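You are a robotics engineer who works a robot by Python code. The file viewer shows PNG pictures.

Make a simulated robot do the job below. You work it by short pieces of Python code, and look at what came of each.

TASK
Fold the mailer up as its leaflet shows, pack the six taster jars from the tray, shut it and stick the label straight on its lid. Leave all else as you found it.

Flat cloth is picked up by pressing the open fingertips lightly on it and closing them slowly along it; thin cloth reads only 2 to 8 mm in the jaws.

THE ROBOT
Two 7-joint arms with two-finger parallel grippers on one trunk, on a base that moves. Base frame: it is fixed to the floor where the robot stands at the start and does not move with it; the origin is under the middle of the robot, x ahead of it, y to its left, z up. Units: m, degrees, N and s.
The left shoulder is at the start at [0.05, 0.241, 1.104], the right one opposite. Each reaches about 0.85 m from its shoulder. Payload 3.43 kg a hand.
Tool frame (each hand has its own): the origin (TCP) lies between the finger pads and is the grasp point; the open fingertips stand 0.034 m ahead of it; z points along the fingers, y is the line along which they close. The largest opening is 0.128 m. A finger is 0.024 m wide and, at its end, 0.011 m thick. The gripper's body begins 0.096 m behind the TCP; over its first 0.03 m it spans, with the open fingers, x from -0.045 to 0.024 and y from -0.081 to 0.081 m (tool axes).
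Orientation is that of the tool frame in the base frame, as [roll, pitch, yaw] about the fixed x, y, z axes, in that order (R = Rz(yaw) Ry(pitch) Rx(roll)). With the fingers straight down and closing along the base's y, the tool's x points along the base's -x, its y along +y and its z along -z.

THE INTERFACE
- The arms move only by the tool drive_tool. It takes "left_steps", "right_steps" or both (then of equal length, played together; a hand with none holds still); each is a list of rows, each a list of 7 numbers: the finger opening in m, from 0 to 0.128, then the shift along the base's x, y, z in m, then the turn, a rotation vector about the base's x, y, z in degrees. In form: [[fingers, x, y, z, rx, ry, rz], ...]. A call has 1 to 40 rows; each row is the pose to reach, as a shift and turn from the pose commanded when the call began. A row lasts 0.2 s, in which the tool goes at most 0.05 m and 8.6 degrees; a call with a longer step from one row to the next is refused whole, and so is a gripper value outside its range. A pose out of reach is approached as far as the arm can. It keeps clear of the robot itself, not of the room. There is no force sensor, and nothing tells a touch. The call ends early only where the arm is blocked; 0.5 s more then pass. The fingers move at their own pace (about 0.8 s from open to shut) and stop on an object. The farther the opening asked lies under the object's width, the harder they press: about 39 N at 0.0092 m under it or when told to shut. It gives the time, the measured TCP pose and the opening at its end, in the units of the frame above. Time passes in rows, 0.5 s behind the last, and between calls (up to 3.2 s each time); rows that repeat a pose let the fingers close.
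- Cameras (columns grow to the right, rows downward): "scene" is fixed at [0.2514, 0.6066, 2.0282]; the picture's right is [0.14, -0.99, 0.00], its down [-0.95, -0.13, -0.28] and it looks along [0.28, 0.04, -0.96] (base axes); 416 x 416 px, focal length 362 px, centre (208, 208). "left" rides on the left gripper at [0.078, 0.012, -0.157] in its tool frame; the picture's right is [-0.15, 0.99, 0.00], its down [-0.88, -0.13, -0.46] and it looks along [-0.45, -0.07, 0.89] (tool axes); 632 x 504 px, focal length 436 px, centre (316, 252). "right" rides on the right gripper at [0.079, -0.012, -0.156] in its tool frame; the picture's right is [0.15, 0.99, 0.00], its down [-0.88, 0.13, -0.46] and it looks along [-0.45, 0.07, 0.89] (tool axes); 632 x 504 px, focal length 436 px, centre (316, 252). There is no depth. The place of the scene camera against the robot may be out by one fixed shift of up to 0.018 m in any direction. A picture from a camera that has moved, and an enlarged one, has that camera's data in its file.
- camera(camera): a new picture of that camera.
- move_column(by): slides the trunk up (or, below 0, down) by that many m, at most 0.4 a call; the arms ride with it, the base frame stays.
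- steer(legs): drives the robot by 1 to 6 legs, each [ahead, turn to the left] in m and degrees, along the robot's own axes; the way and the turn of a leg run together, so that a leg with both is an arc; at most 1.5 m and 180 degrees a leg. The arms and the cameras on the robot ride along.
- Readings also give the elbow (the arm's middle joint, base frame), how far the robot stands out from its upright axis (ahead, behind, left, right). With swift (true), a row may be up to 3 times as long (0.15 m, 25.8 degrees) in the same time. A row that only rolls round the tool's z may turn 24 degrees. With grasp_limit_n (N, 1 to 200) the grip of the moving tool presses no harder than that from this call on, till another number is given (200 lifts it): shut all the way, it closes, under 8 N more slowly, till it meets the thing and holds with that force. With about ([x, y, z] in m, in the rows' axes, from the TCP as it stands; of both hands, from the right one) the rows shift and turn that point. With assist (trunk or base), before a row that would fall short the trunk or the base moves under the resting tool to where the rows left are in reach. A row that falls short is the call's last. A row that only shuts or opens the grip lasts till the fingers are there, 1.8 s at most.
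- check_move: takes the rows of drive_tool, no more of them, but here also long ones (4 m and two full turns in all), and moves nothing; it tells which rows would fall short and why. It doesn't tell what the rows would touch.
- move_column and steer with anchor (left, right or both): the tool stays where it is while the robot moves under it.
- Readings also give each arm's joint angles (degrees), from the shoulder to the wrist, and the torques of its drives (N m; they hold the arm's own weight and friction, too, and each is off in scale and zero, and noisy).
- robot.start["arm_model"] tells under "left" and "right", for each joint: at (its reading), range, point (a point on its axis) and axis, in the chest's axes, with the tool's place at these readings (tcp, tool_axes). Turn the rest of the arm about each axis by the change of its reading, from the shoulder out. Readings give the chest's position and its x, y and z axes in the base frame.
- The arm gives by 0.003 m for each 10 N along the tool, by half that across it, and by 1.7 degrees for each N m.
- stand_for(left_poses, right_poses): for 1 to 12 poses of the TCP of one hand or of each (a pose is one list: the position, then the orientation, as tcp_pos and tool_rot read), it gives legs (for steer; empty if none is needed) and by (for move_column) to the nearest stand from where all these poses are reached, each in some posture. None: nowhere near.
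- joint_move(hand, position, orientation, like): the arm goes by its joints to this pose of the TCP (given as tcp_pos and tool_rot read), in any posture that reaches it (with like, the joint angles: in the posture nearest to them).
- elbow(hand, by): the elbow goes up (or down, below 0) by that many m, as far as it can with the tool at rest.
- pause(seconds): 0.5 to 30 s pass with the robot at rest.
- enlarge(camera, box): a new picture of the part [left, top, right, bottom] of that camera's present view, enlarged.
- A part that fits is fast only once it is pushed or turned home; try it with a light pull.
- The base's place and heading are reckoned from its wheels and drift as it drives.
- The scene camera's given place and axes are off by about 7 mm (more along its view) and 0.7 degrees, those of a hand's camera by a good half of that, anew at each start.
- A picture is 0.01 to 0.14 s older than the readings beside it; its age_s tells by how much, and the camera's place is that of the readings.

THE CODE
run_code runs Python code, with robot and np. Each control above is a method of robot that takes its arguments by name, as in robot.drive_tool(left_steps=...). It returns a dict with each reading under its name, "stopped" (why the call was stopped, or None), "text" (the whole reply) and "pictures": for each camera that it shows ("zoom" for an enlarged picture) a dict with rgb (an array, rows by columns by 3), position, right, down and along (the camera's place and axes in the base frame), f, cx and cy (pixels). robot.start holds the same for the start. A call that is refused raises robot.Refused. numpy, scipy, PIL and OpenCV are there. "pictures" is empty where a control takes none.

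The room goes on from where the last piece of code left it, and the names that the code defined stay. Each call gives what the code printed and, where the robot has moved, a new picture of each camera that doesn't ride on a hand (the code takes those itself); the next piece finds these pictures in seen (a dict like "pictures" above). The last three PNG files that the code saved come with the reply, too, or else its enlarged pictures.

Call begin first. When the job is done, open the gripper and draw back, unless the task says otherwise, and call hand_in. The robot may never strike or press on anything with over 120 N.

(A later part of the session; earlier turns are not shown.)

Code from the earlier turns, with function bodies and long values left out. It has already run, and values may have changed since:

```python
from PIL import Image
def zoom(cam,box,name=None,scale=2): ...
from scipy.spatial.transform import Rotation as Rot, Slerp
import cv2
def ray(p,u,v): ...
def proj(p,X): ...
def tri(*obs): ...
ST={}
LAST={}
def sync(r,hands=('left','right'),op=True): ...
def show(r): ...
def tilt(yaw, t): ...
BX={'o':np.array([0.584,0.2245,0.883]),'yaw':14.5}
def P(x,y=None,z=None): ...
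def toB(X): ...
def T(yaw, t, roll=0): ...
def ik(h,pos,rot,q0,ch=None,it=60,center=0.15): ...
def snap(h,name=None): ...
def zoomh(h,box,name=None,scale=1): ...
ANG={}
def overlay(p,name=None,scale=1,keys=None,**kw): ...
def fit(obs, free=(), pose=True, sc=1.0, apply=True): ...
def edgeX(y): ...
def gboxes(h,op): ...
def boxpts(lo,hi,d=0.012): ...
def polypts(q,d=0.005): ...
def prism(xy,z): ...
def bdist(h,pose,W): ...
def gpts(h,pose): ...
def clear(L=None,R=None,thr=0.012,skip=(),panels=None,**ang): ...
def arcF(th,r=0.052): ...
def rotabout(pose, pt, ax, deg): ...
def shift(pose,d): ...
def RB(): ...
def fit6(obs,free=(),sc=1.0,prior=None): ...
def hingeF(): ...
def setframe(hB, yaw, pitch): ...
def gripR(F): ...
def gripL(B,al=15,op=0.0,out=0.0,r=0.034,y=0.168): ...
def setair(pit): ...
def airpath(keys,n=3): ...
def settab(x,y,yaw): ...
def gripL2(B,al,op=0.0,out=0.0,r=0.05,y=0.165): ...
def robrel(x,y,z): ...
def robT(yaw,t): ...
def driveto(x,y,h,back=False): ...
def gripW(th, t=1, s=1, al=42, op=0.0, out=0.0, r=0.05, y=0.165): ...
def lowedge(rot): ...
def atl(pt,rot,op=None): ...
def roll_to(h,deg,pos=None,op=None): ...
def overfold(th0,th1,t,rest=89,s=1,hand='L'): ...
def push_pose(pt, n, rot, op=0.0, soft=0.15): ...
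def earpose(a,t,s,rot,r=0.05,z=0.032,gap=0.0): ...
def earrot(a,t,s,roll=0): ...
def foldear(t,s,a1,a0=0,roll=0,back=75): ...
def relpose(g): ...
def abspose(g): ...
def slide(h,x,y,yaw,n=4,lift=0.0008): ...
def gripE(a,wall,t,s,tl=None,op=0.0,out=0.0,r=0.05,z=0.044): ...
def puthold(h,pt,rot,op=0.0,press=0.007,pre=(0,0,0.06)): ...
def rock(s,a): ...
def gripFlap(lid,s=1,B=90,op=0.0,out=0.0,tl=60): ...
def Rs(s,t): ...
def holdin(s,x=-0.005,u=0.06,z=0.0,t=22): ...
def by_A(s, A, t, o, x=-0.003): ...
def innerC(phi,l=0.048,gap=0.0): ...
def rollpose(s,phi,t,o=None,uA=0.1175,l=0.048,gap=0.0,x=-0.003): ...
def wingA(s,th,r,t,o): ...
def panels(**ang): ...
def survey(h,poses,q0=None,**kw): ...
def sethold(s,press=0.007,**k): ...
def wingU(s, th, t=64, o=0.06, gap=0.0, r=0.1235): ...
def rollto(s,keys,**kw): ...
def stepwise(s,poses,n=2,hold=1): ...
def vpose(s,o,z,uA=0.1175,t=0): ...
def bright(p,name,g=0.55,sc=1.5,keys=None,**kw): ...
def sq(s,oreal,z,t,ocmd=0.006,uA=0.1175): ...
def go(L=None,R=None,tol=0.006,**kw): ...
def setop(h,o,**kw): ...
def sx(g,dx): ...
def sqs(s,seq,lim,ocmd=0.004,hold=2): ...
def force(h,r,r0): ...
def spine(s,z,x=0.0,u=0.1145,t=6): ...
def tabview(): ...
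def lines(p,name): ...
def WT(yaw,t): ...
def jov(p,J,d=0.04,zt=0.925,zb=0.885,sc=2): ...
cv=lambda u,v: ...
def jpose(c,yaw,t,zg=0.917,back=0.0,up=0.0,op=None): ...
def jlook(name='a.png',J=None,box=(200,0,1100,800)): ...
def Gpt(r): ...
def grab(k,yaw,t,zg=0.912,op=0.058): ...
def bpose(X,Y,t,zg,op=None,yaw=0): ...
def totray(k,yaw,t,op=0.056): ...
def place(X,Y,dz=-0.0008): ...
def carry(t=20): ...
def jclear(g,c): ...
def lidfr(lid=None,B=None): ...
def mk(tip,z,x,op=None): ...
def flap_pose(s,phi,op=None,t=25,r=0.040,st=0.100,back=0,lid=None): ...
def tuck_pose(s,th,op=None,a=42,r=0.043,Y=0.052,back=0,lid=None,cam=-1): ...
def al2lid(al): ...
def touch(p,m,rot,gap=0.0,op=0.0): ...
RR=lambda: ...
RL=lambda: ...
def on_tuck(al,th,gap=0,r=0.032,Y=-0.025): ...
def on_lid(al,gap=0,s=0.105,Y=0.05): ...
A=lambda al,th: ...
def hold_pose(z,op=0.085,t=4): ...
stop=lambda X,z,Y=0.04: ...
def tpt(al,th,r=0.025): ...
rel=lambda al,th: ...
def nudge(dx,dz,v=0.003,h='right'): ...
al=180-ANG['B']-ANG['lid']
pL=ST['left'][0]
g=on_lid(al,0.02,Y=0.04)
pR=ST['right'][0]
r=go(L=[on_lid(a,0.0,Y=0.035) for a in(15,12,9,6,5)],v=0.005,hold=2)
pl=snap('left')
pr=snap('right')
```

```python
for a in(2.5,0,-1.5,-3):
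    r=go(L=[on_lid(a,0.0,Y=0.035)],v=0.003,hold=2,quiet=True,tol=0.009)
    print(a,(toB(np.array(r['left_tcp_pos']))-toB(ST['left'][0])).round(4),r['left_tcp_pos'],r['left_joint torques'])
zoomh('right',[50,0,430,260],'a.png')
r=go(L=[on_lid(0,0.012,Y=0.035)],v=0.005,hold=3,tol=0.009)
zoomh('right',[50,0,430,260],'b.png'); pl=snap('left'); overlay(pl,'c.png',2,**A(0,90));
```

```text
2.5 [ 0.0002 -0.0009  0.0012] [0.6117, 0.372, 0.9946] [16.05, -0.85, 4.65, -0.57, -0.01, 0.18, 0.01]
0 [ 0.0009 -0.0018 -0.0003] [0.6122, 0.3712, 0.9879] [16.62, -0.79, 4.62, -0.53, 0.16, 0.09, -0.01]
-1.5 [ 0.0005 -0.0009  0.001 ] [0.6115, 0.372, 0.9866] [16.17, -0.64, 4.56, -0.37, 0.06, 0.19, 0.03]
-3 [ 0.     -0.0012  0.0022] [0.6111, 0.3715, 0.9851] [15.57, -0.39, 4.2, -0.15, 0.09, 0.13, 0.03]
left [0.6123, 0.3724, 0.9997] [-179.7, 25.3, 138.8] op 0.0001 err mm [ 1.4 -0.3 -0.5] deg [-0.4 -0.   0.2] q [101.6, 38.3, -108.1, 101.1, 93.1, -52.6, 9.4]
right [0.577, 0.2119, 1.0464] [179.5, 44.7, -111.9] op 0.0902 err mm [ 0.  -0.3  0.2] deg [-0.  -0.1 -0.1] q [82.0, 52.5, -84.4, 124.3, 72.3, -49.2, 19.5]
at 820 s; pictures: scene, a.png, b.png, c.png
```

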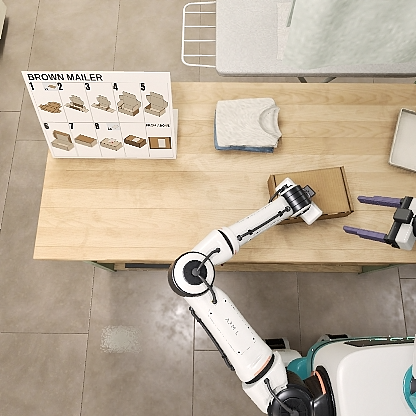

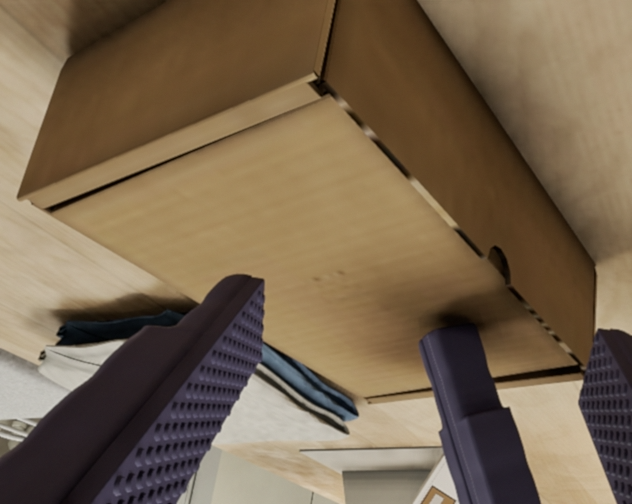

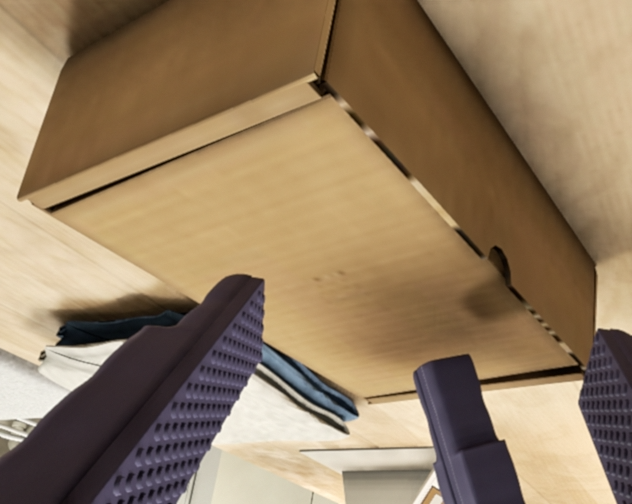

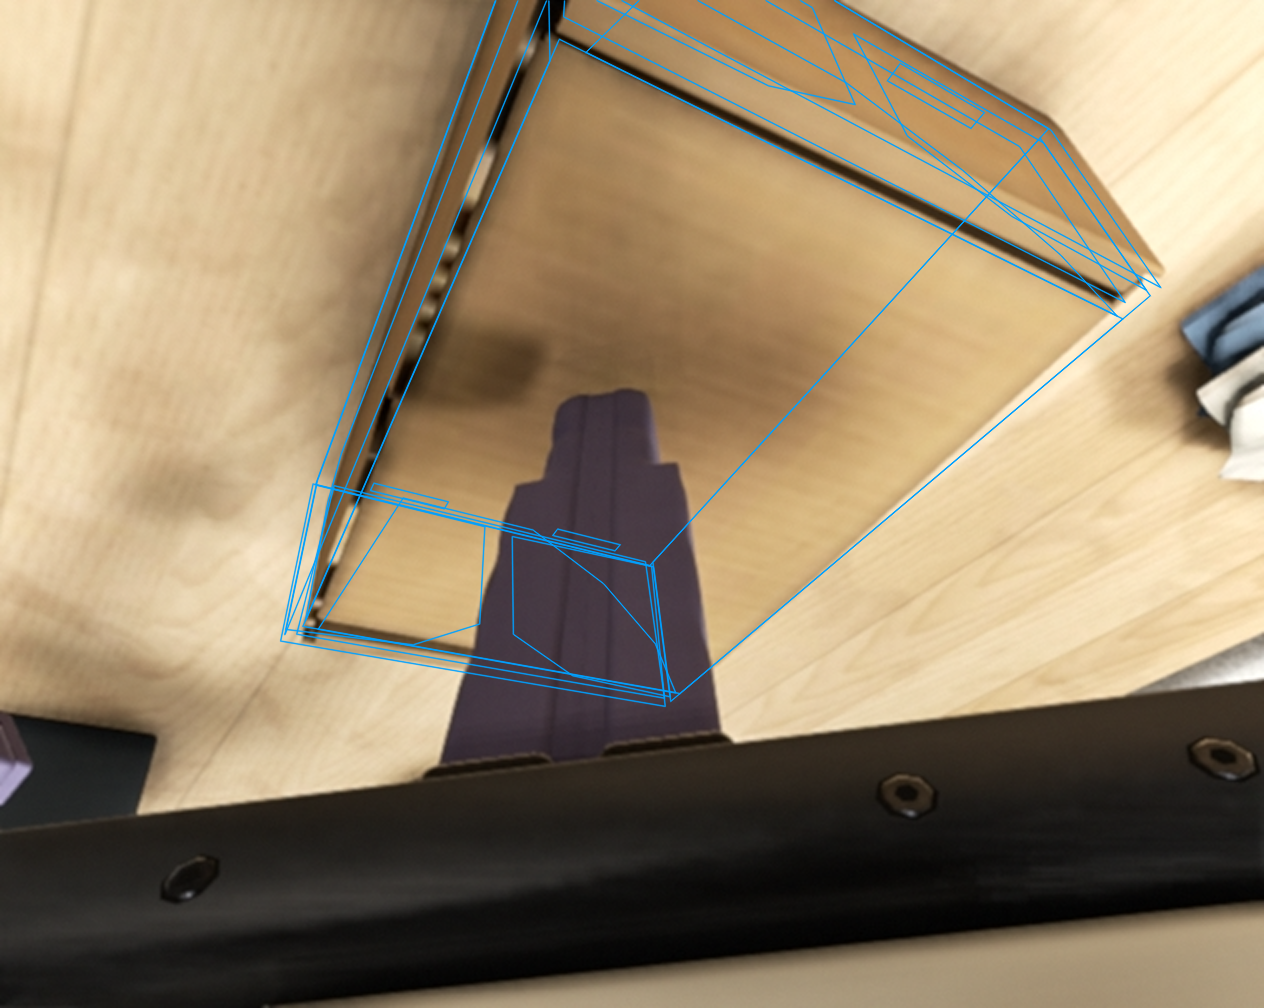

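```python
ANG['lid']=al2lid(0); ANG['tuck']=90
r=go(L=[(P([-0.03,0.06,0.22]),T(-40,25),0.1),(np.array([0.62,0.66,1.15]),tilt(25,30),0.12)],R=[(np.array([0.56,0.10,1.10]),tilt(40,30),0.12),(np.array([0.56,-0.11,1.07]),tilt(10,10),0.12)],v=0.035,hold=2); sync(r,op=False)
l1=snap('right'); Image.fromarray(cv2.resize(l1['rgb'],None,fx=2,fy=2,interpolation=cv2.INTER_CUBIC)).save('a.png')
pl=snap('left'); Image.fromarray(cv2.resize(pl['rgb'],None,fx=2,fy=2,interpolation=cv2.INTER_CUBIC)).save('b.png')
zoom('scene',[135,125,185,160],'c.png');
```

```text
left [0.6195, 0.6597, 1.1495] [-179.5, 30.4, -154.6] op 0.1203 err mm [-0.5 -0.3 -0.5] deg [-0.2 -0.5  0.1] q [123.3, 56.6, -113.2, 92.2, 85.7, -73.7, 48.8]
right [0.5591, -0.1087, 1.069] [-179.9, 10.3, -170.0] op 0.1201 err mm [-0.9  1.3 -1. ] deg [-0.  -0.3 -0. ] q [96.2, 84.3, -81.2, 124.9, 92.2, -94.3, 42.2]
at 823 s; pictures: scene, a.png, b.png, c.png
```

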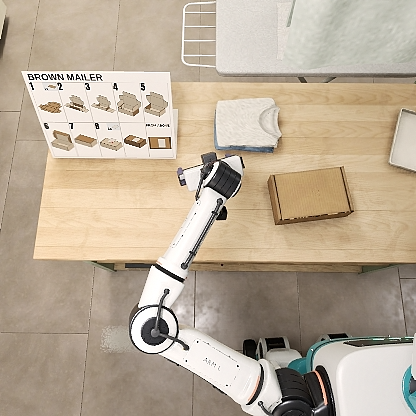

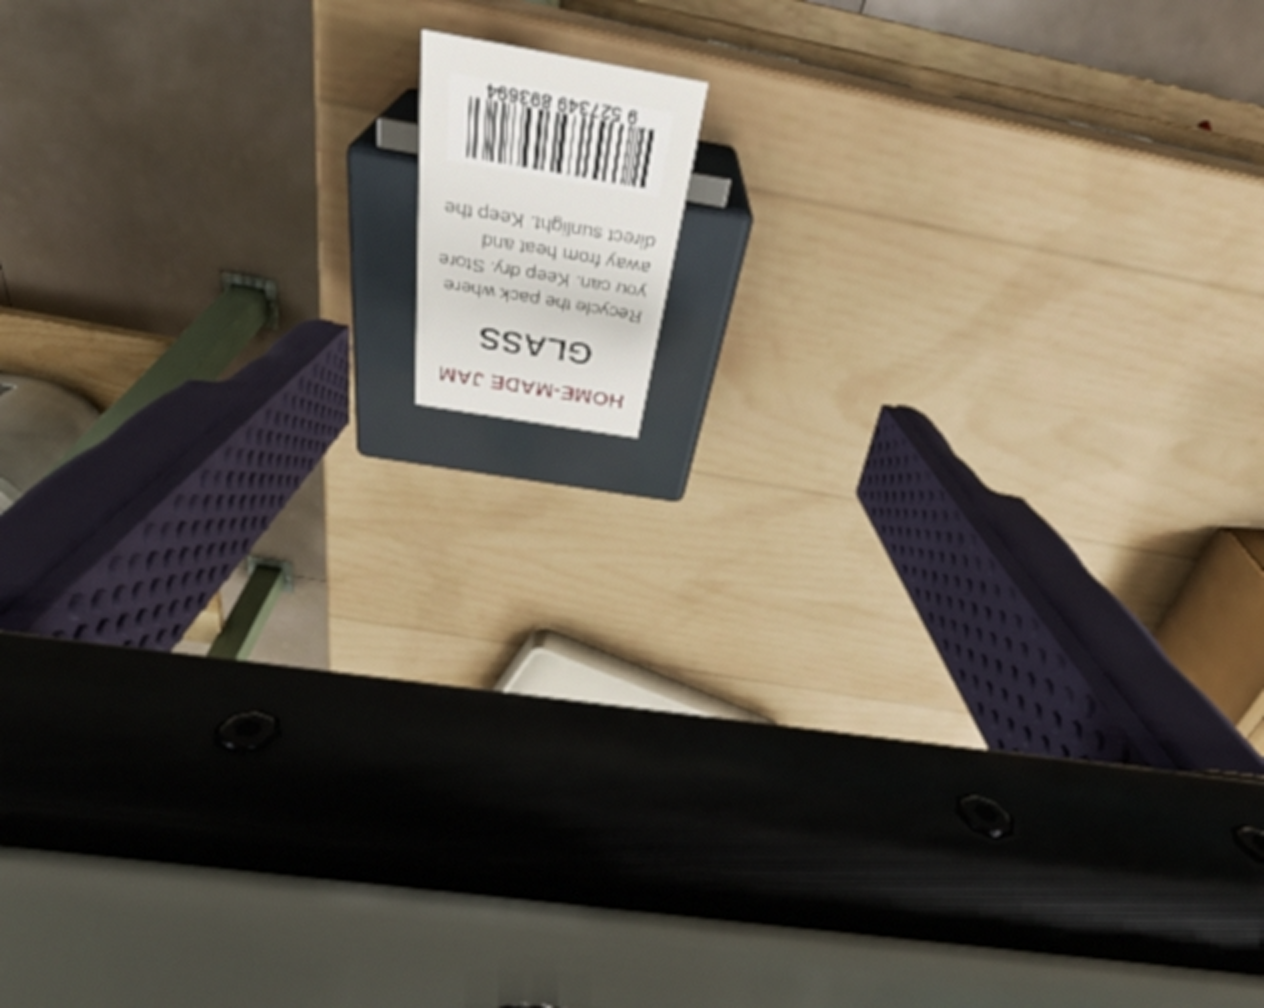

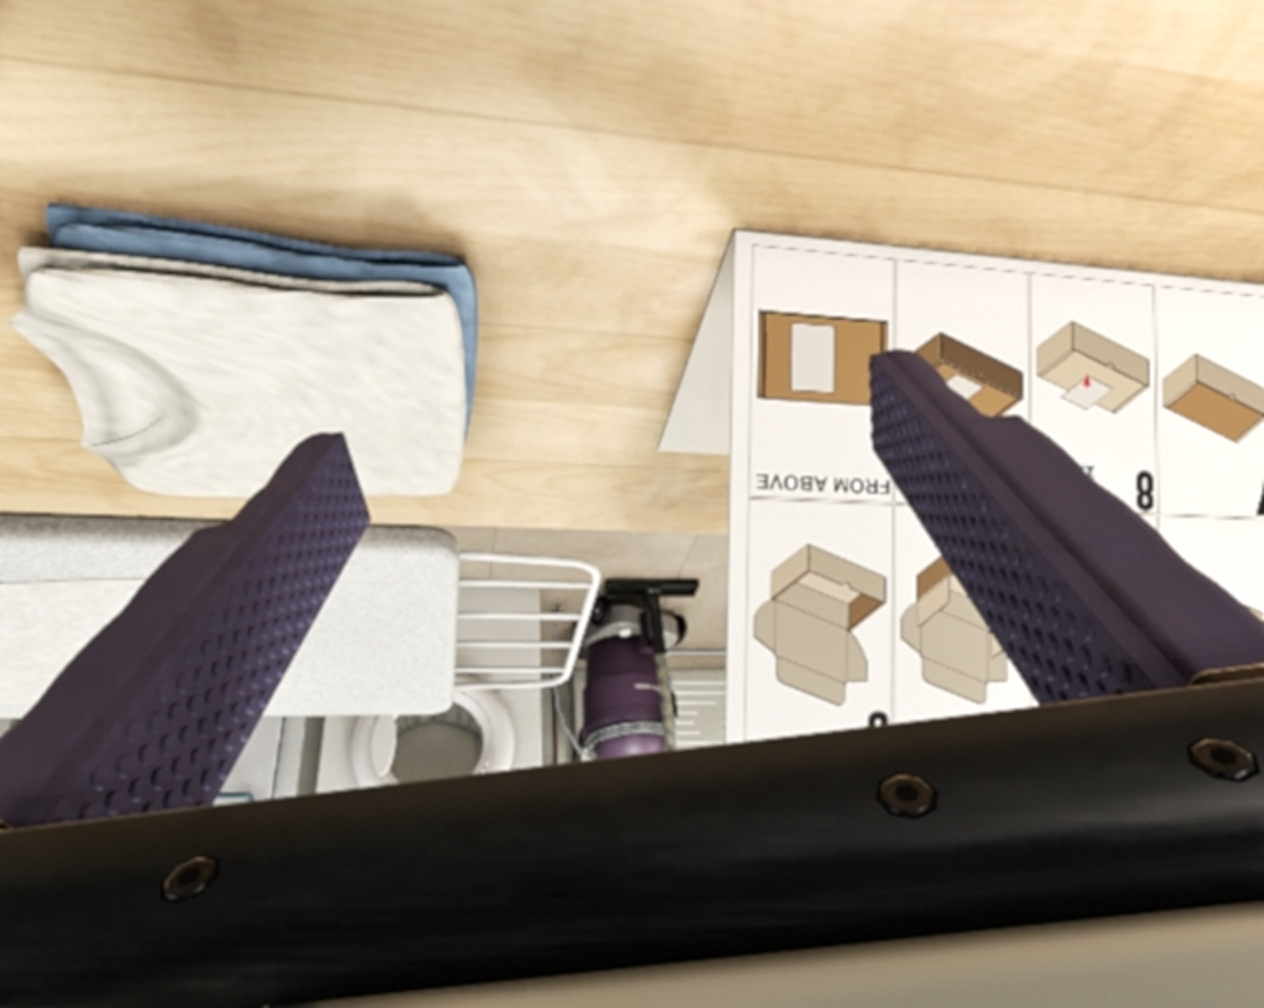

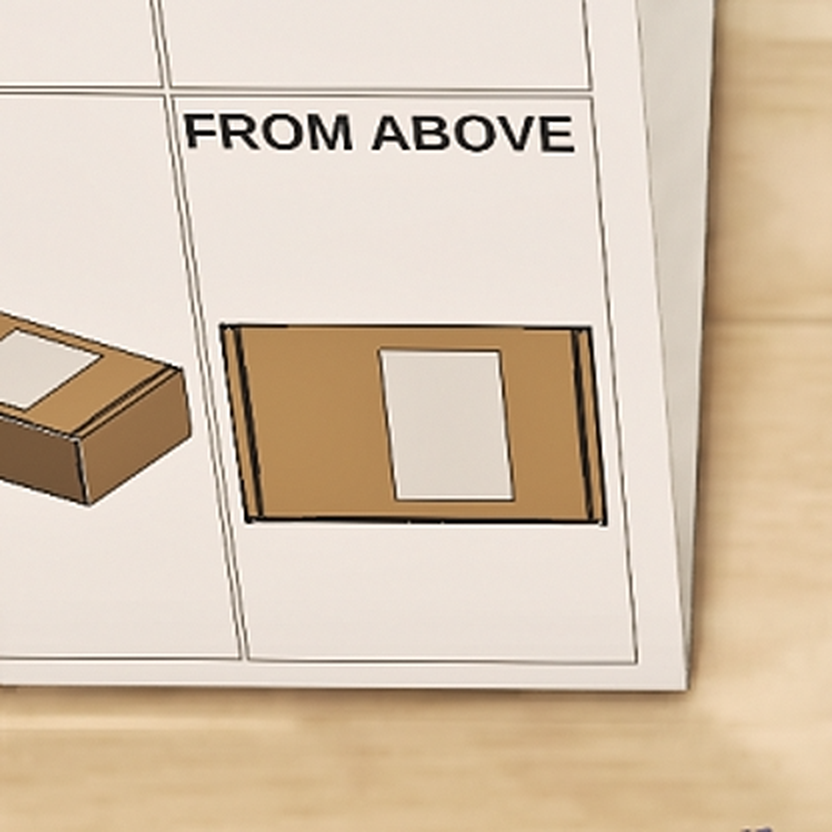

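```python
Hm=cv2.getPerspectiveTransform(np.float32([(221,325),(591,327),(606,524),(246,522)]),np.float32([(75.5,117.3),(75.5,-117.3),(-75.5,-117.3),(-75.5,117.3)]))
q=cv2.perspectiveTransform(np.float32([[(379,350),(499,351),(514,500),(396,499)]]),Hm)[0]; print(q.round(1),q.mean(0))
g=(np.array([0.55,0.03,1.02]),tilt(-55,35),0.12)
print(clear(R=g,panels=panels()),ik('right',g[0],g[1],LAST['r']['right_joint angles']))
r=go(R=[(np.array([0.56,0.0,1.07]),tilt(-25,25),0.12),g],v=0.03,hold=2); sync(r,op=False)
l2=snap('right'); Image.fromarray(cv2.resize(l2['rgb'],None,fx=2,fy=2,interpolation=cv2.INTER_CUBIC)).save('a.png')
```

```text
[[ 57.4  18.7]
 [ 57.2 -57.6]
 [-57.  -58.7]
 [-56.8  17.9]] [  0.1898 -19.9244]
[] (array([ 114.7787,   29.6614, -118.684 ,  124.4122,   85.1002,  -97.3434,  156.0277]), np.float64(2.7755575615628914e-16), np.float64(2.5537508871407757e-14), 15.972335918465006, array([ 0.4946, -0.1333,  1.3348]))
left [0.6196, 0.6593, 1.1499] [-179.7, 30.4, -154.6] op 0.1203 err mm [ 0.1 -0.4  0.4] deg [0.2 0.1 0.1] q [124.4, 56.3, -114.1, 92.0, 86.3, -73.5, 48.5]
right [0.5494, 0.0297, 1.0197] [-179.6, 35.0, 125.1] op 0.1201 err mm [-0.6 -0.3 -0.3] deg [-0.2  0.3 -0.1] q [104.2, 33.6, -107.2, 124.3, 80.3, -107.8, 154.4]
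at 826 s; pictures: scene, a.png
```

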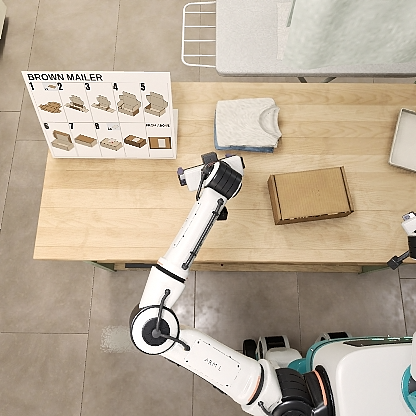

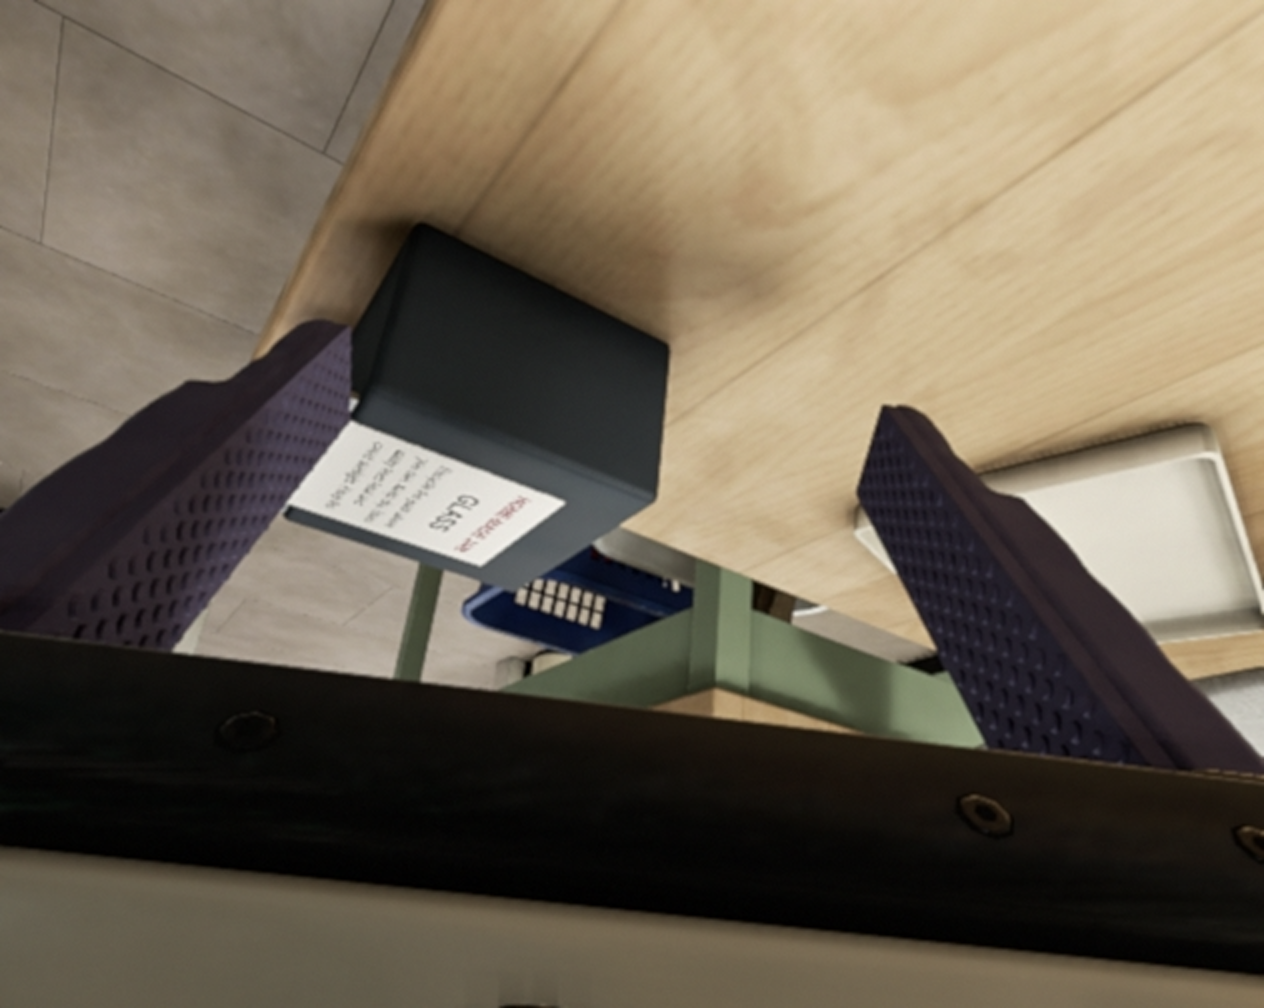

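```python
setop('right',0.0)
l3=snap('right'); Image.fromarray(cv2.resize(l3['rgb'],None,fx=2,fy=2,interpolation=cv2.INTER_CUBIC)).save('a.png')
z3=zoomh('right',[90,160,310,310],'b.png')
for a,b in(((638,437),(565,502)),((415,404),(481,567))): print(tri((l1,a[0]/2,a[1]/2),(l2,b[0]/2,b[1]/2)))
```

```text
(array([ 0.6183, -0.087 ,  0.9566]), [0.0008, 0.0008])
(array([ 0.6307, -0.162 ,  0.9572]), [0.0007, 0.0007])
at 828 s; pictures: scene, a.png, b.png
```

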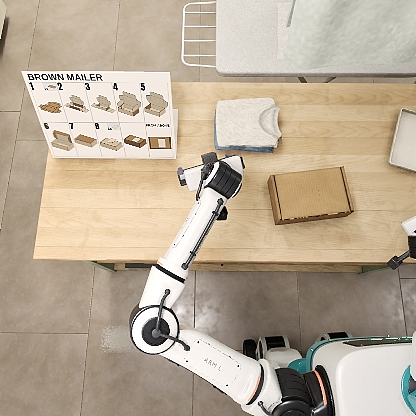

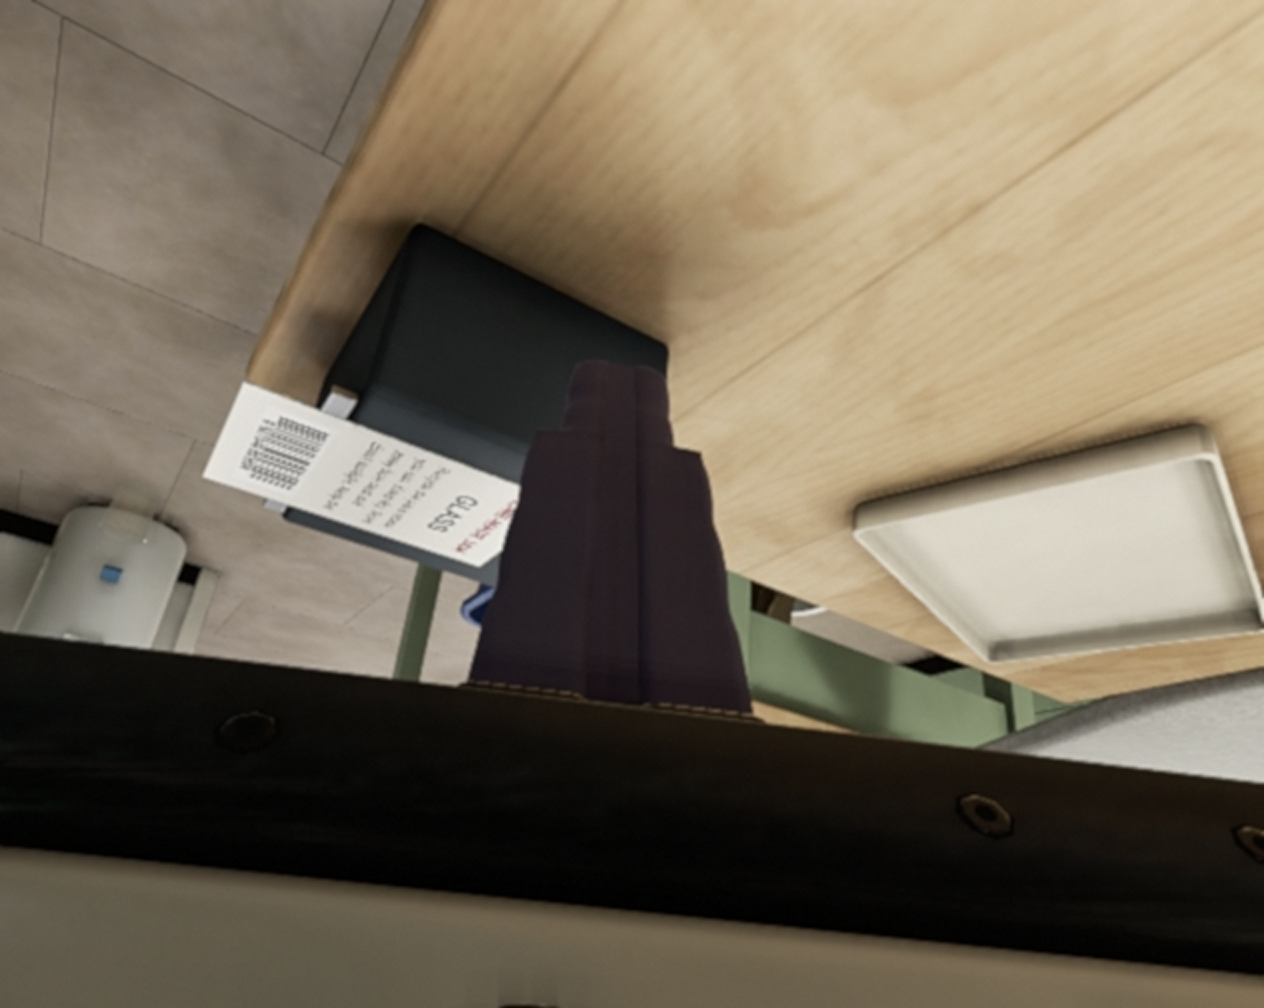

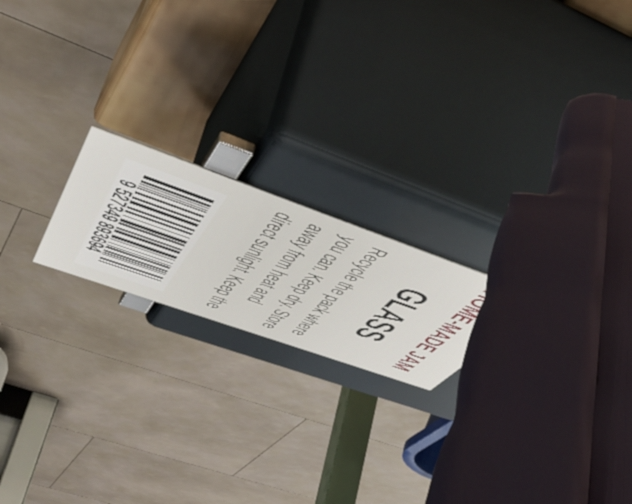

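```python
LB=[tri((l1,a[0]/2,a[1]/2),(p,b[0]/2,b[1]/2))[0] for a,b,p in(((638,437),(565,502),l2),((415,404),(481,567),l2),((421,29),(202,476),l3),((708,82),(245,382),l3))]
LB=np.array(LB); print(LB)
bar=tri((l1,731/2,178/2),(l3,331/2,392/2))[0]; print('bar',bar)
d=(LB[0]+LB[1]-LB[2]-LB[3])/2; print('len',np.linalg.norm(d),'yaw',np.degrees(np.arctan2(d[1],d[0])),'w',np.linalg.norm(LB[2]-LB[3]),'overhang',(bar-(LB[2]+LB[3])/2)@d/np.linalg.norm(d))
r=go(R=[(np.array([0.56,-0.02,1.08]),tilt(-10,30),0.03),(np.array([0.54,-0.10,1.08]),tilt(10,35),0.03)],v=0.03,quiet=True)
r=robot.steer(legs=[[-0.12,0]]); LAST['r']=r; sync(r,op=False); print(r['robot x, y, heading'],r['stopped']); show(r)
def hpose(tip,yaw,pitch=0,op=None,cam=-1):
    Rr=Rot.from_euler('z',yaw,degrees=True)*Rot.from_euler('y',pitch,degrees=True)*Rot.from_matrix(np.c_[[0,cam,0],[0,0,cam],[1,0,0]])
    return (np.array(tip)-Rr.apply([0,0,0.034]),Rr,op)
near=(LB[2]+LB[3])/2; lyaw=np.degrees(np.arctan2(d[1],d[0])); dl=d/np.linalg.norm(d)
for cam in(-1,1):
    print('cam',cam)
    q=r['right_joint angles']
    for g in [(ST['right'][0],Rot.concatenate([ST['right'][1],hpose(near,lyaw,0,cam=cam)[1]]).mean(),0),hpose(near+[-0.03,0,0.08],lyaw,0,cam=cam),hpose(near-dl*0.03,lyaw,0,cam=cam),hpose(near+dl*0.015,lyaw,0,cam=cam),hpose(near+[0,0,0.08],lyaw,0,cam=cam),hpose([0.56,0.08,1.04],12,5,cam=cam),hpose(P([-0.042,-0.02,0.12]),13.5,8,cam=cam),hpose(P([-0.042,-0.02,0.082]),13.5,8,cam=cam)]:
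        q,e,er,mg,el=ik('right',g[0],g[1],q); print(np.round(q),round(e,4),round(mg),el.round(2))
```

```text
[[ 0.6183 -0.087   0.9566]
 [ 0.6307 -0.162   0.9572]
 [ 0.5182 -0.1802  0.9566]
 [ 0.5064 -0.1052  0.9562]]
bar [ 0.5277 -0.0898  0.9557]
len 0.11361686790189363 yaw 9.215430969890274 w 0.07592170565456355 overhang 0.023645733450041687
Traceback (most recent call last):
  File "code162", line 5, in <module>
    r=go(R=[(np.array([0.56,-0.02,1.08]),tilt(-10,30),0.03),(np.array([0.54,-0.10,1.08]),tilt(10,35),0.03)],v=0.03,quiet=True)
  File "code98", line 4, in go
    r=_go2(L,R,**kw)
  File "code23", line 8, in go
    if 'every row is in reach' not in c['text']: raise Short(c['text'])
                                                 ^^^^^^^^^^^^^^^^^^^^^^
Short: right hand would fall short: row 3 (row 3: joint 4 at its end (1 is at the shoulder); short by 0.062 m and 16.0 degrees; the last pose is in reach with the trunk moved by -0.05 m; with assist the robot looks for a place from which the rows are in reach)
at 828 s; pictures: scene
```

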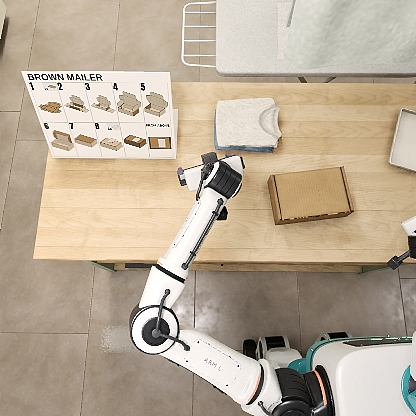

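```python
r=robot.steer(legs=[[-0.12,0]]); LAST['r']=r; sync(r,op=False); print(r['robot x, y, heading'],r['stopped']); show(r)
def hpose(tip,yaw,pitch=0,op=None,cam=-1):
    Rr=Rot.from_euler('z',yaw,degrees=True)*Rot.from_euler('y',pitch,degrees=True)*Rot.from_matrix(np.c_[[0,cam,0],[0,0,cam],[1,0,0]])
    return (np.array(tip)-Rr.apply([0,0,0.034]),Rr,op)
near=(LB[2]+LB[3])/2; lyaw=np.degrees(np.arctan2(d[1],d[0])); dl=d/np.linalg.norm(d)
from scipy.spatial.transform import Slerp
for cam in(-1,1):
    print('cam',cam)
    q=r['right_joint angles']; R1=tilt(10,35); R2=hpose(near,lyaw,20,cam=cam)[1]; S=Slerp([0,1],Rot.concatenate([R1,R2]))
    for g in [(np.array([0.52,-0.12,1.05]),S(t),0) for t in(0,.25,.5,.75,1)]+[hpose(near+[-0.03,0,0.06],lyaw,0,cam=cam),hpose(near-dl*0.03,lyaw,0,cam=cam),hpose(near+dl*0.015,lyaw,0,cam=cam),hpose(near+[0,0,0.08],lyaw,0,cam=cam),hpose([0.56,0.08,1.04],12,5,cam=cam),hpose(P([-0.042,-0.02,0.12]),13.5,8,cam=cam),hpose(P([-0.042,-0.02,0.082]),13.5,8,cam=cam)]:
        q,e,er,mg,el=ik('right',g[0],g[1],q); print(np.round(q),round(e,4),round(mg),el.round(2))
print([j['range'] for j in robot.start['arm_model']['right']['joints']] if 'joints' in robot.start['arm_model']['right'] else robot.start['arm_model']['right'])
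```

```text
[-0.0006, 0.1529, 11.8] None
left [0.5027, 0.6351, 1.1494] [-179.6, 30.4, -154.6] op 0.1203 err mm [0. 0. 0.] deg [0. 0. 0.] q [124.3, 56.3, -114.1, 92.0, 86.3, -73.5, 48.6]
right [0.4334, 0.006, 1.0188] [-179.8, 35.0, 125.0] op 0.0 err mm [0. 0. 0.] deg [0. 0. 0.] q [104.1, 33.7, -107.2, 124.5, 80.0, -107.7, 154.6]
cam -1
[100.  88. -95. 130.  68. -68.  47.] 0.0 14 [ 0.19 -0.37  1.23]
[ 88.  89. -89. 136.  51. -68.  37.] 0.0 8 [ 0.19 -0.37  1.22]
[ 78.  92. -86. 141.  33. -64.  26.] 0.0 3 [ 0.17 -0.38  1.22]
[ 67.  95. -85. 144.  12. -56.  15.] 0.0 0 [ 0.15 -0.38  1.23]
[ 57. 100. -85. 142. -11. -45.  10.] 0.0 2 [ 0.14 -0.38  1.24]
[ 31.  97. -97. 137. -73. -73.  47.] 0.0 7 [ 0.15 -0.38  1.24]
[ 18.  87. -89. 126. -76. -77.  50.] 0.0 18 [ 0.17 -0.37  1.19]
[ 18.  84. -80. 122. -71. -70.  48.] 0.0 22 [ 0.18 -0.37  1.18]
[ 18.  99. -77. 137. -66. -69.  47.] 0.0 7 [ 0.16 -0.38  1.25]
[ 29.  50. -64. 135. -36. -73.  -9.] 0.0 9 [ 0.25 -0.27  1.04]
[ 41.   7. -68.  93. -36. -71. -15.] 0.0 30 [ 0.31 -0.05  1.  ]
[ 38.   6. -69.  88. -41. -68. -10.] 0.0 29 [ 0.3  -0.05  0.99]
cam 1
[100.  88. -95. 130.  68. -68.  47.] 0.0 14 [ 0.19 -0.37  1.23]
[ 88.  96. -89. 133.  64. -53.  67.] 0.0 11 [ 0.15 -0.38  1.22]
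[ 80. 101. -89. 136.  49. -39.  98.] 0.0 8 [ 0.12 -0.38  1.23]
[  88.  103. -104.  139.   21.  -36.  139.] 0.0 5 [ 0.11 -0.38  1.22]
[ 116.  105. -138.  142.   -1.  -44.  171.] 0.0 1 [ 0.11 -0.38  1.18]
[ 131.  147. -147.  138.  -12.   -3.  133.] 0.0735 0 [-0.04 -0.28  1.05]
[ 130.  147. -147.  130.   48.    9.   69.] 0.1277 0 [-0.04 -0.28  1.05]
[ 142.  147. -147.  128.   39.   -1.   74.] 0.1516 0 [-0.   -0.28  1.01]
[ 135.  147. -147.  138.  -10.  -10.  136.] 0.0615 0 [-0.03 -0.28  1.03]
[ 45.  53. -82. 135. -33. -80. 172.] 0.0002 0 [ 0.29 -0.28  1.08]
[ 20.  -8. -43.  93. -51. -53. 143.] 0.0 15 [0.21 0.01 0.94]
[ 16. -10. -39.  88. -58. -46. 147.] 0.0 13 [0.18 0.01 0.94]
{'at': [110.27, 8.32, -63.5, 98.44, -63.5, 114.08, -79.36], 'range': [[-66.0, 170.0], [-23.0, 147.0], [-147.0, 147.0], [2.0, 144.0], [-164.0, 164.0], [-115.0, 115.0], [-172.0, 172.0]], 'point': [[0.05, -0.1767, 0.0], [0.05, -0.2411, 0.0], [0.1363, -0.2546, 0.0319], [0.3371, -0.2683, 0.1155], [0.3391, -0.1825, 0.1628], [0.3047, 0.0006, 0.2461], [0.3047, 0.0006, 0.1911]], 'axis': [[0.0, -1.0, 0.0], [0.3464, 0.0, -0.9381], [0.9282, -0.1448, 0.3427], [-0.3706, -0.4415, 0.8172], [-0.1689, 0.8972, 0.4081], [-0.9827, -0.1851, 0.0003], [-0.0003, 0.0, -1.0]], 'slides': [False, False, False, False, False, False, False], 'tcp': [0.3046, 0.0006, 0.0101], 'tool_axes': [[-1.0, -0.0004, 0.0003], [-0.0004, 1.0, 0.0], [-0.0003, 0.0, -1.0]]}
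at 829 s; pictures: scene
```

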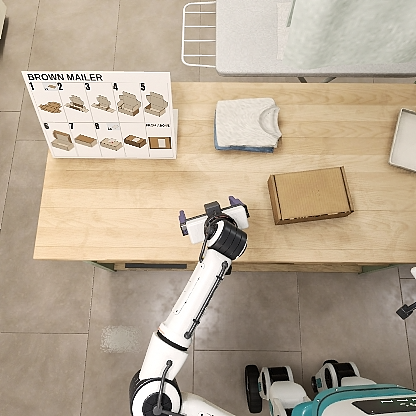

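```python
r=go(R=[(np.array([0.53,-0.03,1.08]),tilt(-10,30),0.03),(np.array([0.60,-0.16,1.08]),tilt(10,35),0.03)],v=0.03,quiet=True)
R2=hpose(near,lyaw,20)[1]
r=go(R=[(np.array([0.61,-0.17,1.08]),R2,0.03)],v=0.03,hold=1)
r=go(R=[hpose(near+[0.04,0.0,0.07],lyaw,3,0.03),hpose(near-dl*0.035+[0,0,0.04],lyaw,0,0.03)],v=0.025,hold=2); sync(r,op=False)
l4=snap('right')
def lov(p,Q,name,sc=2):
    im=cv2.resize(p['rgb'],None,fx=sc,fy=sc,interpolation=cv2.INTER_CUBIC)
    cv2.polylines(im,[np.round((proj(p,Q)*sc-0.5)*16).astype(np.int32)],True,(255,0,0),1,cv2.LINE_AA,4); Image.fromarray(im).save(name)
lov(l4,LB,'a.png')
```

```text
left [0.5028, 0.635, 1.1494] [-179.6, 30.4, -154.6] op 0.1203 err mm [ 0.1 -0.1  0. ] deg [0. 0. 0.] q [124.6, 56.2, -114.0, 91.8, 86.5, -73.9, 48.3]
right [0.6099, -0.1702, 1.0782] [-110.1, -0.3, -80.7] op 0.03 err mm [-0.1 -0.2 -1.8] deg [-0.3  0.1  0.1] q [102.2, 95.8, -113.9, 123.1, 16.5, -31.4, -16.4]
left [0.5023, 0.6346, 1.1482] [-179.6, 30.4, -154.6] op 0.1203 err mm [-0.4 -0.5 -1.2] deg [0. 0. 0.] q [123.9, 56.5, -114.4, 92.5, 85.8, -72.9, 49.0]
right [0.4438, -0.1516, 0.9941] [-89.9, -0.1, -80.7] op 0.03 err mm [-0.4  2.2 -2.1] deg [-0.1 -0.1  0.1] q [80.0, 95.4, -147.7, 131.7, -77.0, -71.5, 47.7]
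at 837 s; pictures: scene, a.png
```

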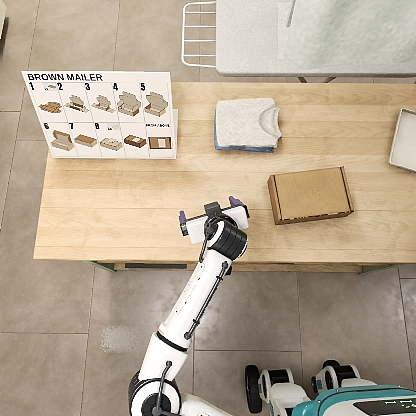

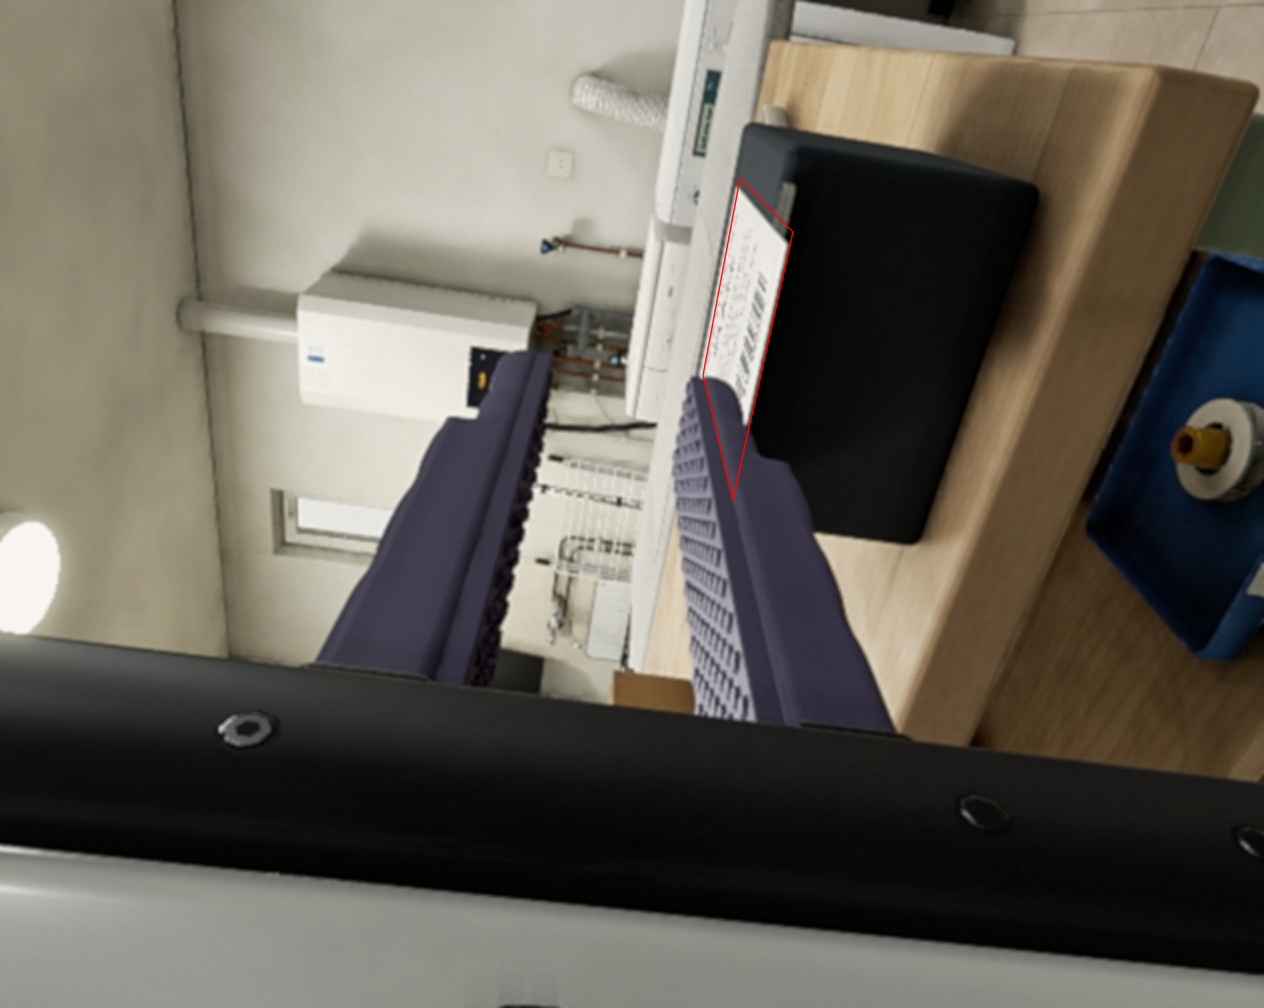

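```python
print(r['right_elbow'])
for Q,uv in((LB[2],(787,241)),(LB[1],(739,187))):
    o,dd=ray(l4,uv[0]/2,uv[1]/2); t=(Q-o)@dl/(dd@dl); print((o+dd*t-Q).round(4))
r=robot.elbow(hand='right',by=0.06); LAST['r']=r; print(r['right_elbow'],r['right_joint angles'],r['stopped'],r['right_tcp_pos']); sync(r,op=False)
```

```text
[0.1426, -0.3808, 1.217]
[-0.0004  0.0023  0.001 ]
[-0.0005  0.003  -0.0002]
[0.1838, -0.3718, 1.2312] [-28.0, 95.7, -43.8, 132.8, -73.4, -80.0, 50.0] None [0.4434, -0.1534, 0.9926]
at 840 s; pictures: scene
```

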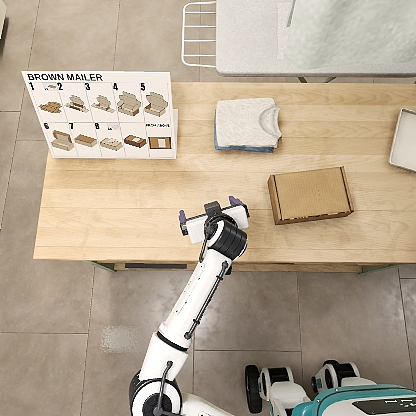

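```python
LB=LB+[-0.0004,0.0026,0.0004]; near=(LB[2]+LB[3])/2
r=go(R=[hpose(near-dl*0.025,lyaw,0,0.024)],v=0.015,hold=2); sync(r,('right',),op=False)
r=go(R=[hpose(near+dl*0.014,lyaw,0,0.024)],v=0.01,hold=2)
l5=snap('right'); lov(l5,LB,'a.png'); z=zoomh('right',[230,50,400,270]); lov(z,LB,'b.png',1.5)
print('tip-near',np.array(r['right_tcp_pos'])+Rot.from_euler('xyz',r['right_tool_rot'],degrees=True).apply([0,0,0.034])-near)
```

```text
left [0.5023, 0.6347, 1.1484] [-179.6, 30.4, -154.6] op 0.1203 err mm [0.3 0.2 0.4] deg [-0.   0.  -0.1] q [125.2, 56.0, -115.1, 91.9, 86.9, -73.3, 48.4]
right [0.4537, -0.1488, 0.9585] [-89.9, 0.0, -80.9] op 0.0239 err mm [0.  0.8 1.8] deg [ 0.  -0.1 -0.1] q [-26.5, 86.1, -42.1, 126.2, -76.5, -73.5, 48.2]
left [0.5022, 0.6346, 1.1484] [-179.6, 30.4, -154.6] op 0.1203 err mm [0.2 0.1 0.4] deg [-0.   0.  -0.1] q [125.2, 56.0, -115.1, 91.9, 86.9, -73.3, 48.5]
right [0.4913, -0.1449, 0.9589] [-89.9, 0.1, -80.9] op 0.0239 err mm [-0.9 -1.6  2. ] deg [ 0.1 -0.1 -0.1] q [-21.3, 82.5, -38.6, 122.9, -72.9, -65.1, 46.4]
tip-near [0.0129 0.0006 0.0021]
at 843 s; pictures: scene, a.png, b.png
```

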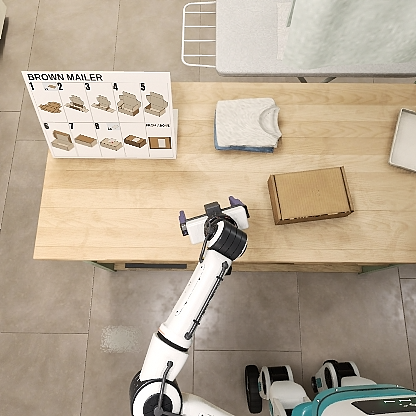

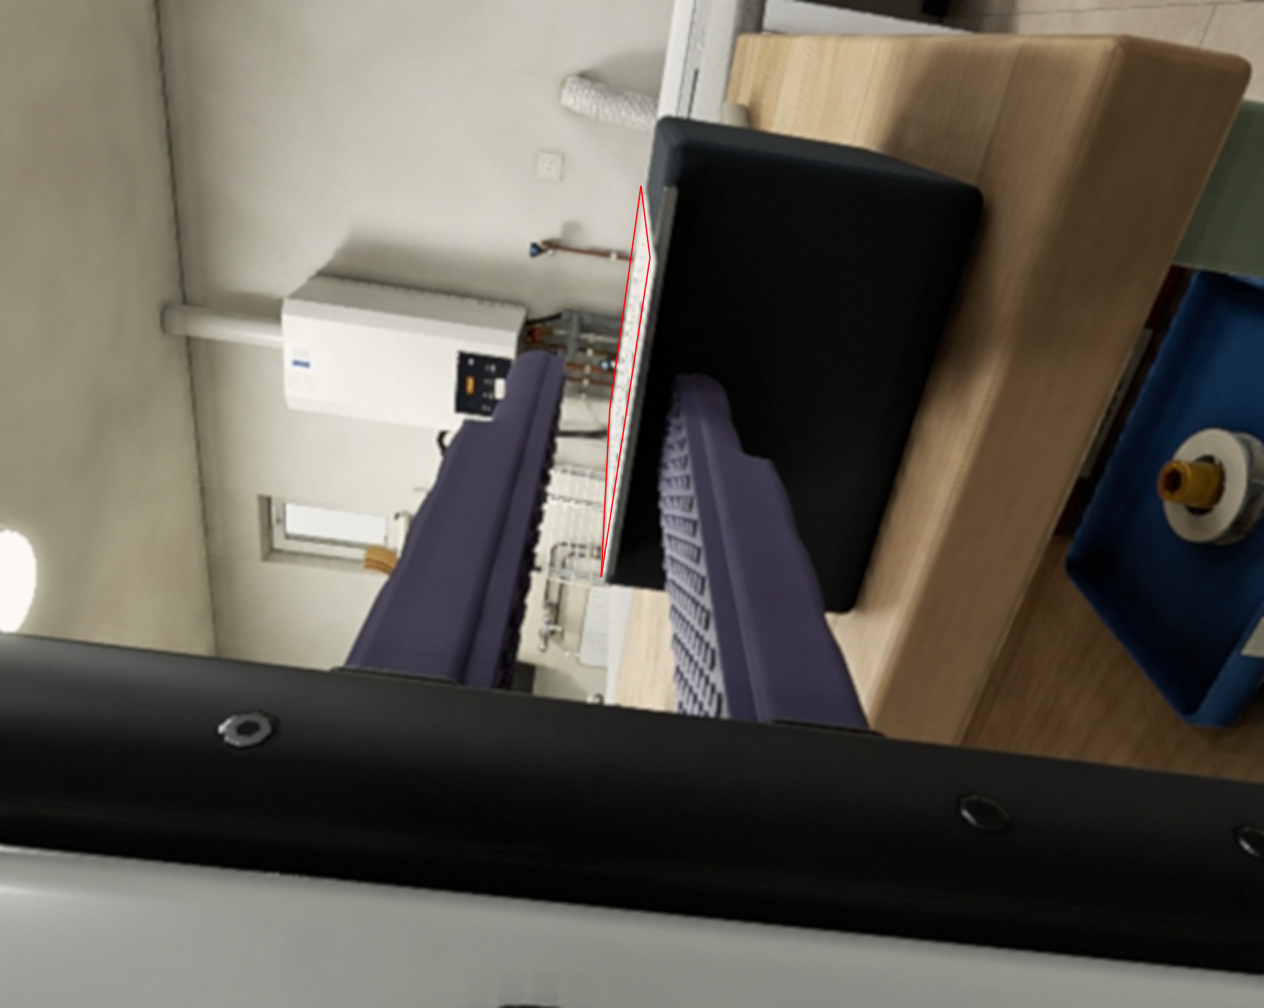

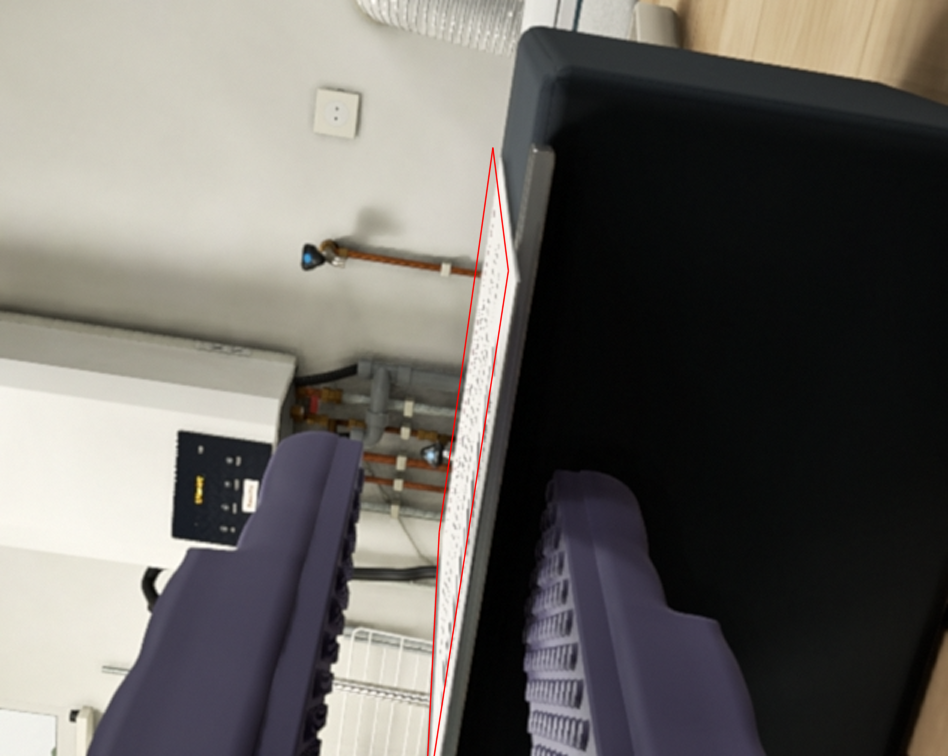

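```python
r=go(R=[(ST['right'][0]+dl*0.002+[0,0.001,-0.0028],None,0.012)],v=0.003,hold=3)
r=go(R=[(None,None,0.0)],hold=5,grasp_limit_n=25)
rG=r; pG=np.array(r['right_tcp_pos']); RG=Rot.from_euler('xyz',r['right_tool_rot'],degrees=True)
LT=RG.inv().apply(LB+[0,0,-0.001]-pG); print(LT.round(4))
z=zoomh('right',[230,50,400,270]); lov(z,LB,'a.png',1.5)
far=(LB[0]+LB[1])/2; ax=np.cross([0,0,1],dl)
g0=(ST['right'][0].copy(),ST['right'][1],0.0)
def peel(a):
    Rr=Rot.from_rotvec(ax*a,degrees=True); return (far+Rr.apply(g0[0]-far),Rr*g0[1],0.0)
print(peel(5)[0]-g0[0])
r=go(R=[peel(a) for a in(1,2,3,4,5)],v=0.003,hold=2)
z=zoomh('right',[230,50,400,270]); lov(z,LB,'b.png',1.5)
```

```text
left [0.5023, 0.6346, 1.1484] [-179.6, 30.4, -154.6] op 0.1203 err mm [0.3 0.1 0.4] deg [-0.   0.  -0.1] q [125.2, 56.0, -115.1, 91.9, 86.9, -73.3, 48.5]
right [0.4946, -0.1434, 0.9556] [-89.9, 0.1, -80.9] op 0.012 err mm [ 0.4 -1.4  1.5] deg [ 0.1 -0.1 -0.1] q [-20.7, 81.1, -38.5, 122.1, -73.1, -64.0, 45.9]
left [0.5022, 0.6346, 1.1484] [-179.6, 30.4, -154.6] op 0.1203 err mm [0.2 0.1 0.4] deg [-0.   0.  -0.1] q [125.2, 56.0, -115.1, 91.9, 86.9, -73.3, 48.5]
right [0.4946, -0.1434, 0.9558] [-89.9, 0.1, -80.9] op 0.0 err mm [ 0.4 -1.4  1.7] deg [ 0.1 -0.1 -0.1] q [-20.7, 81.1, -38.5, 122.1, -73.1, -64.0, 45.9]
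[[-0.0387  0.0001  0.1311]
 [ 0.0373 -0.0007  0.1314]
 [ 0.0375 -0.0002  0.0175]
 [-0.0384  0.0003  0.0177]]
[0.0002 0.     0.0115]
left [0.5023, 0.6346, 1.1484] [-179.6, 30.4, -154.6] op 0.1203 err mm [0.3 0.1 0.4] deg [-0.   0.  -0.1] q [125.2, 56.0, -115.1, 91.9, 86.9, -73.3, 48.5]
right [0.4945, -0.1435, 0.9682] [-95.2, 0.3, -81.0] op 0.0 err mm [ 0.1 -1.5  2.6] deg [ 0.3  0.2 -0.2] q [-21.0, 88.6, -37.7, 127.9, -63.8, -63.5, 44.1]
at 848 s; pictures: scene, a.png, b.png
```

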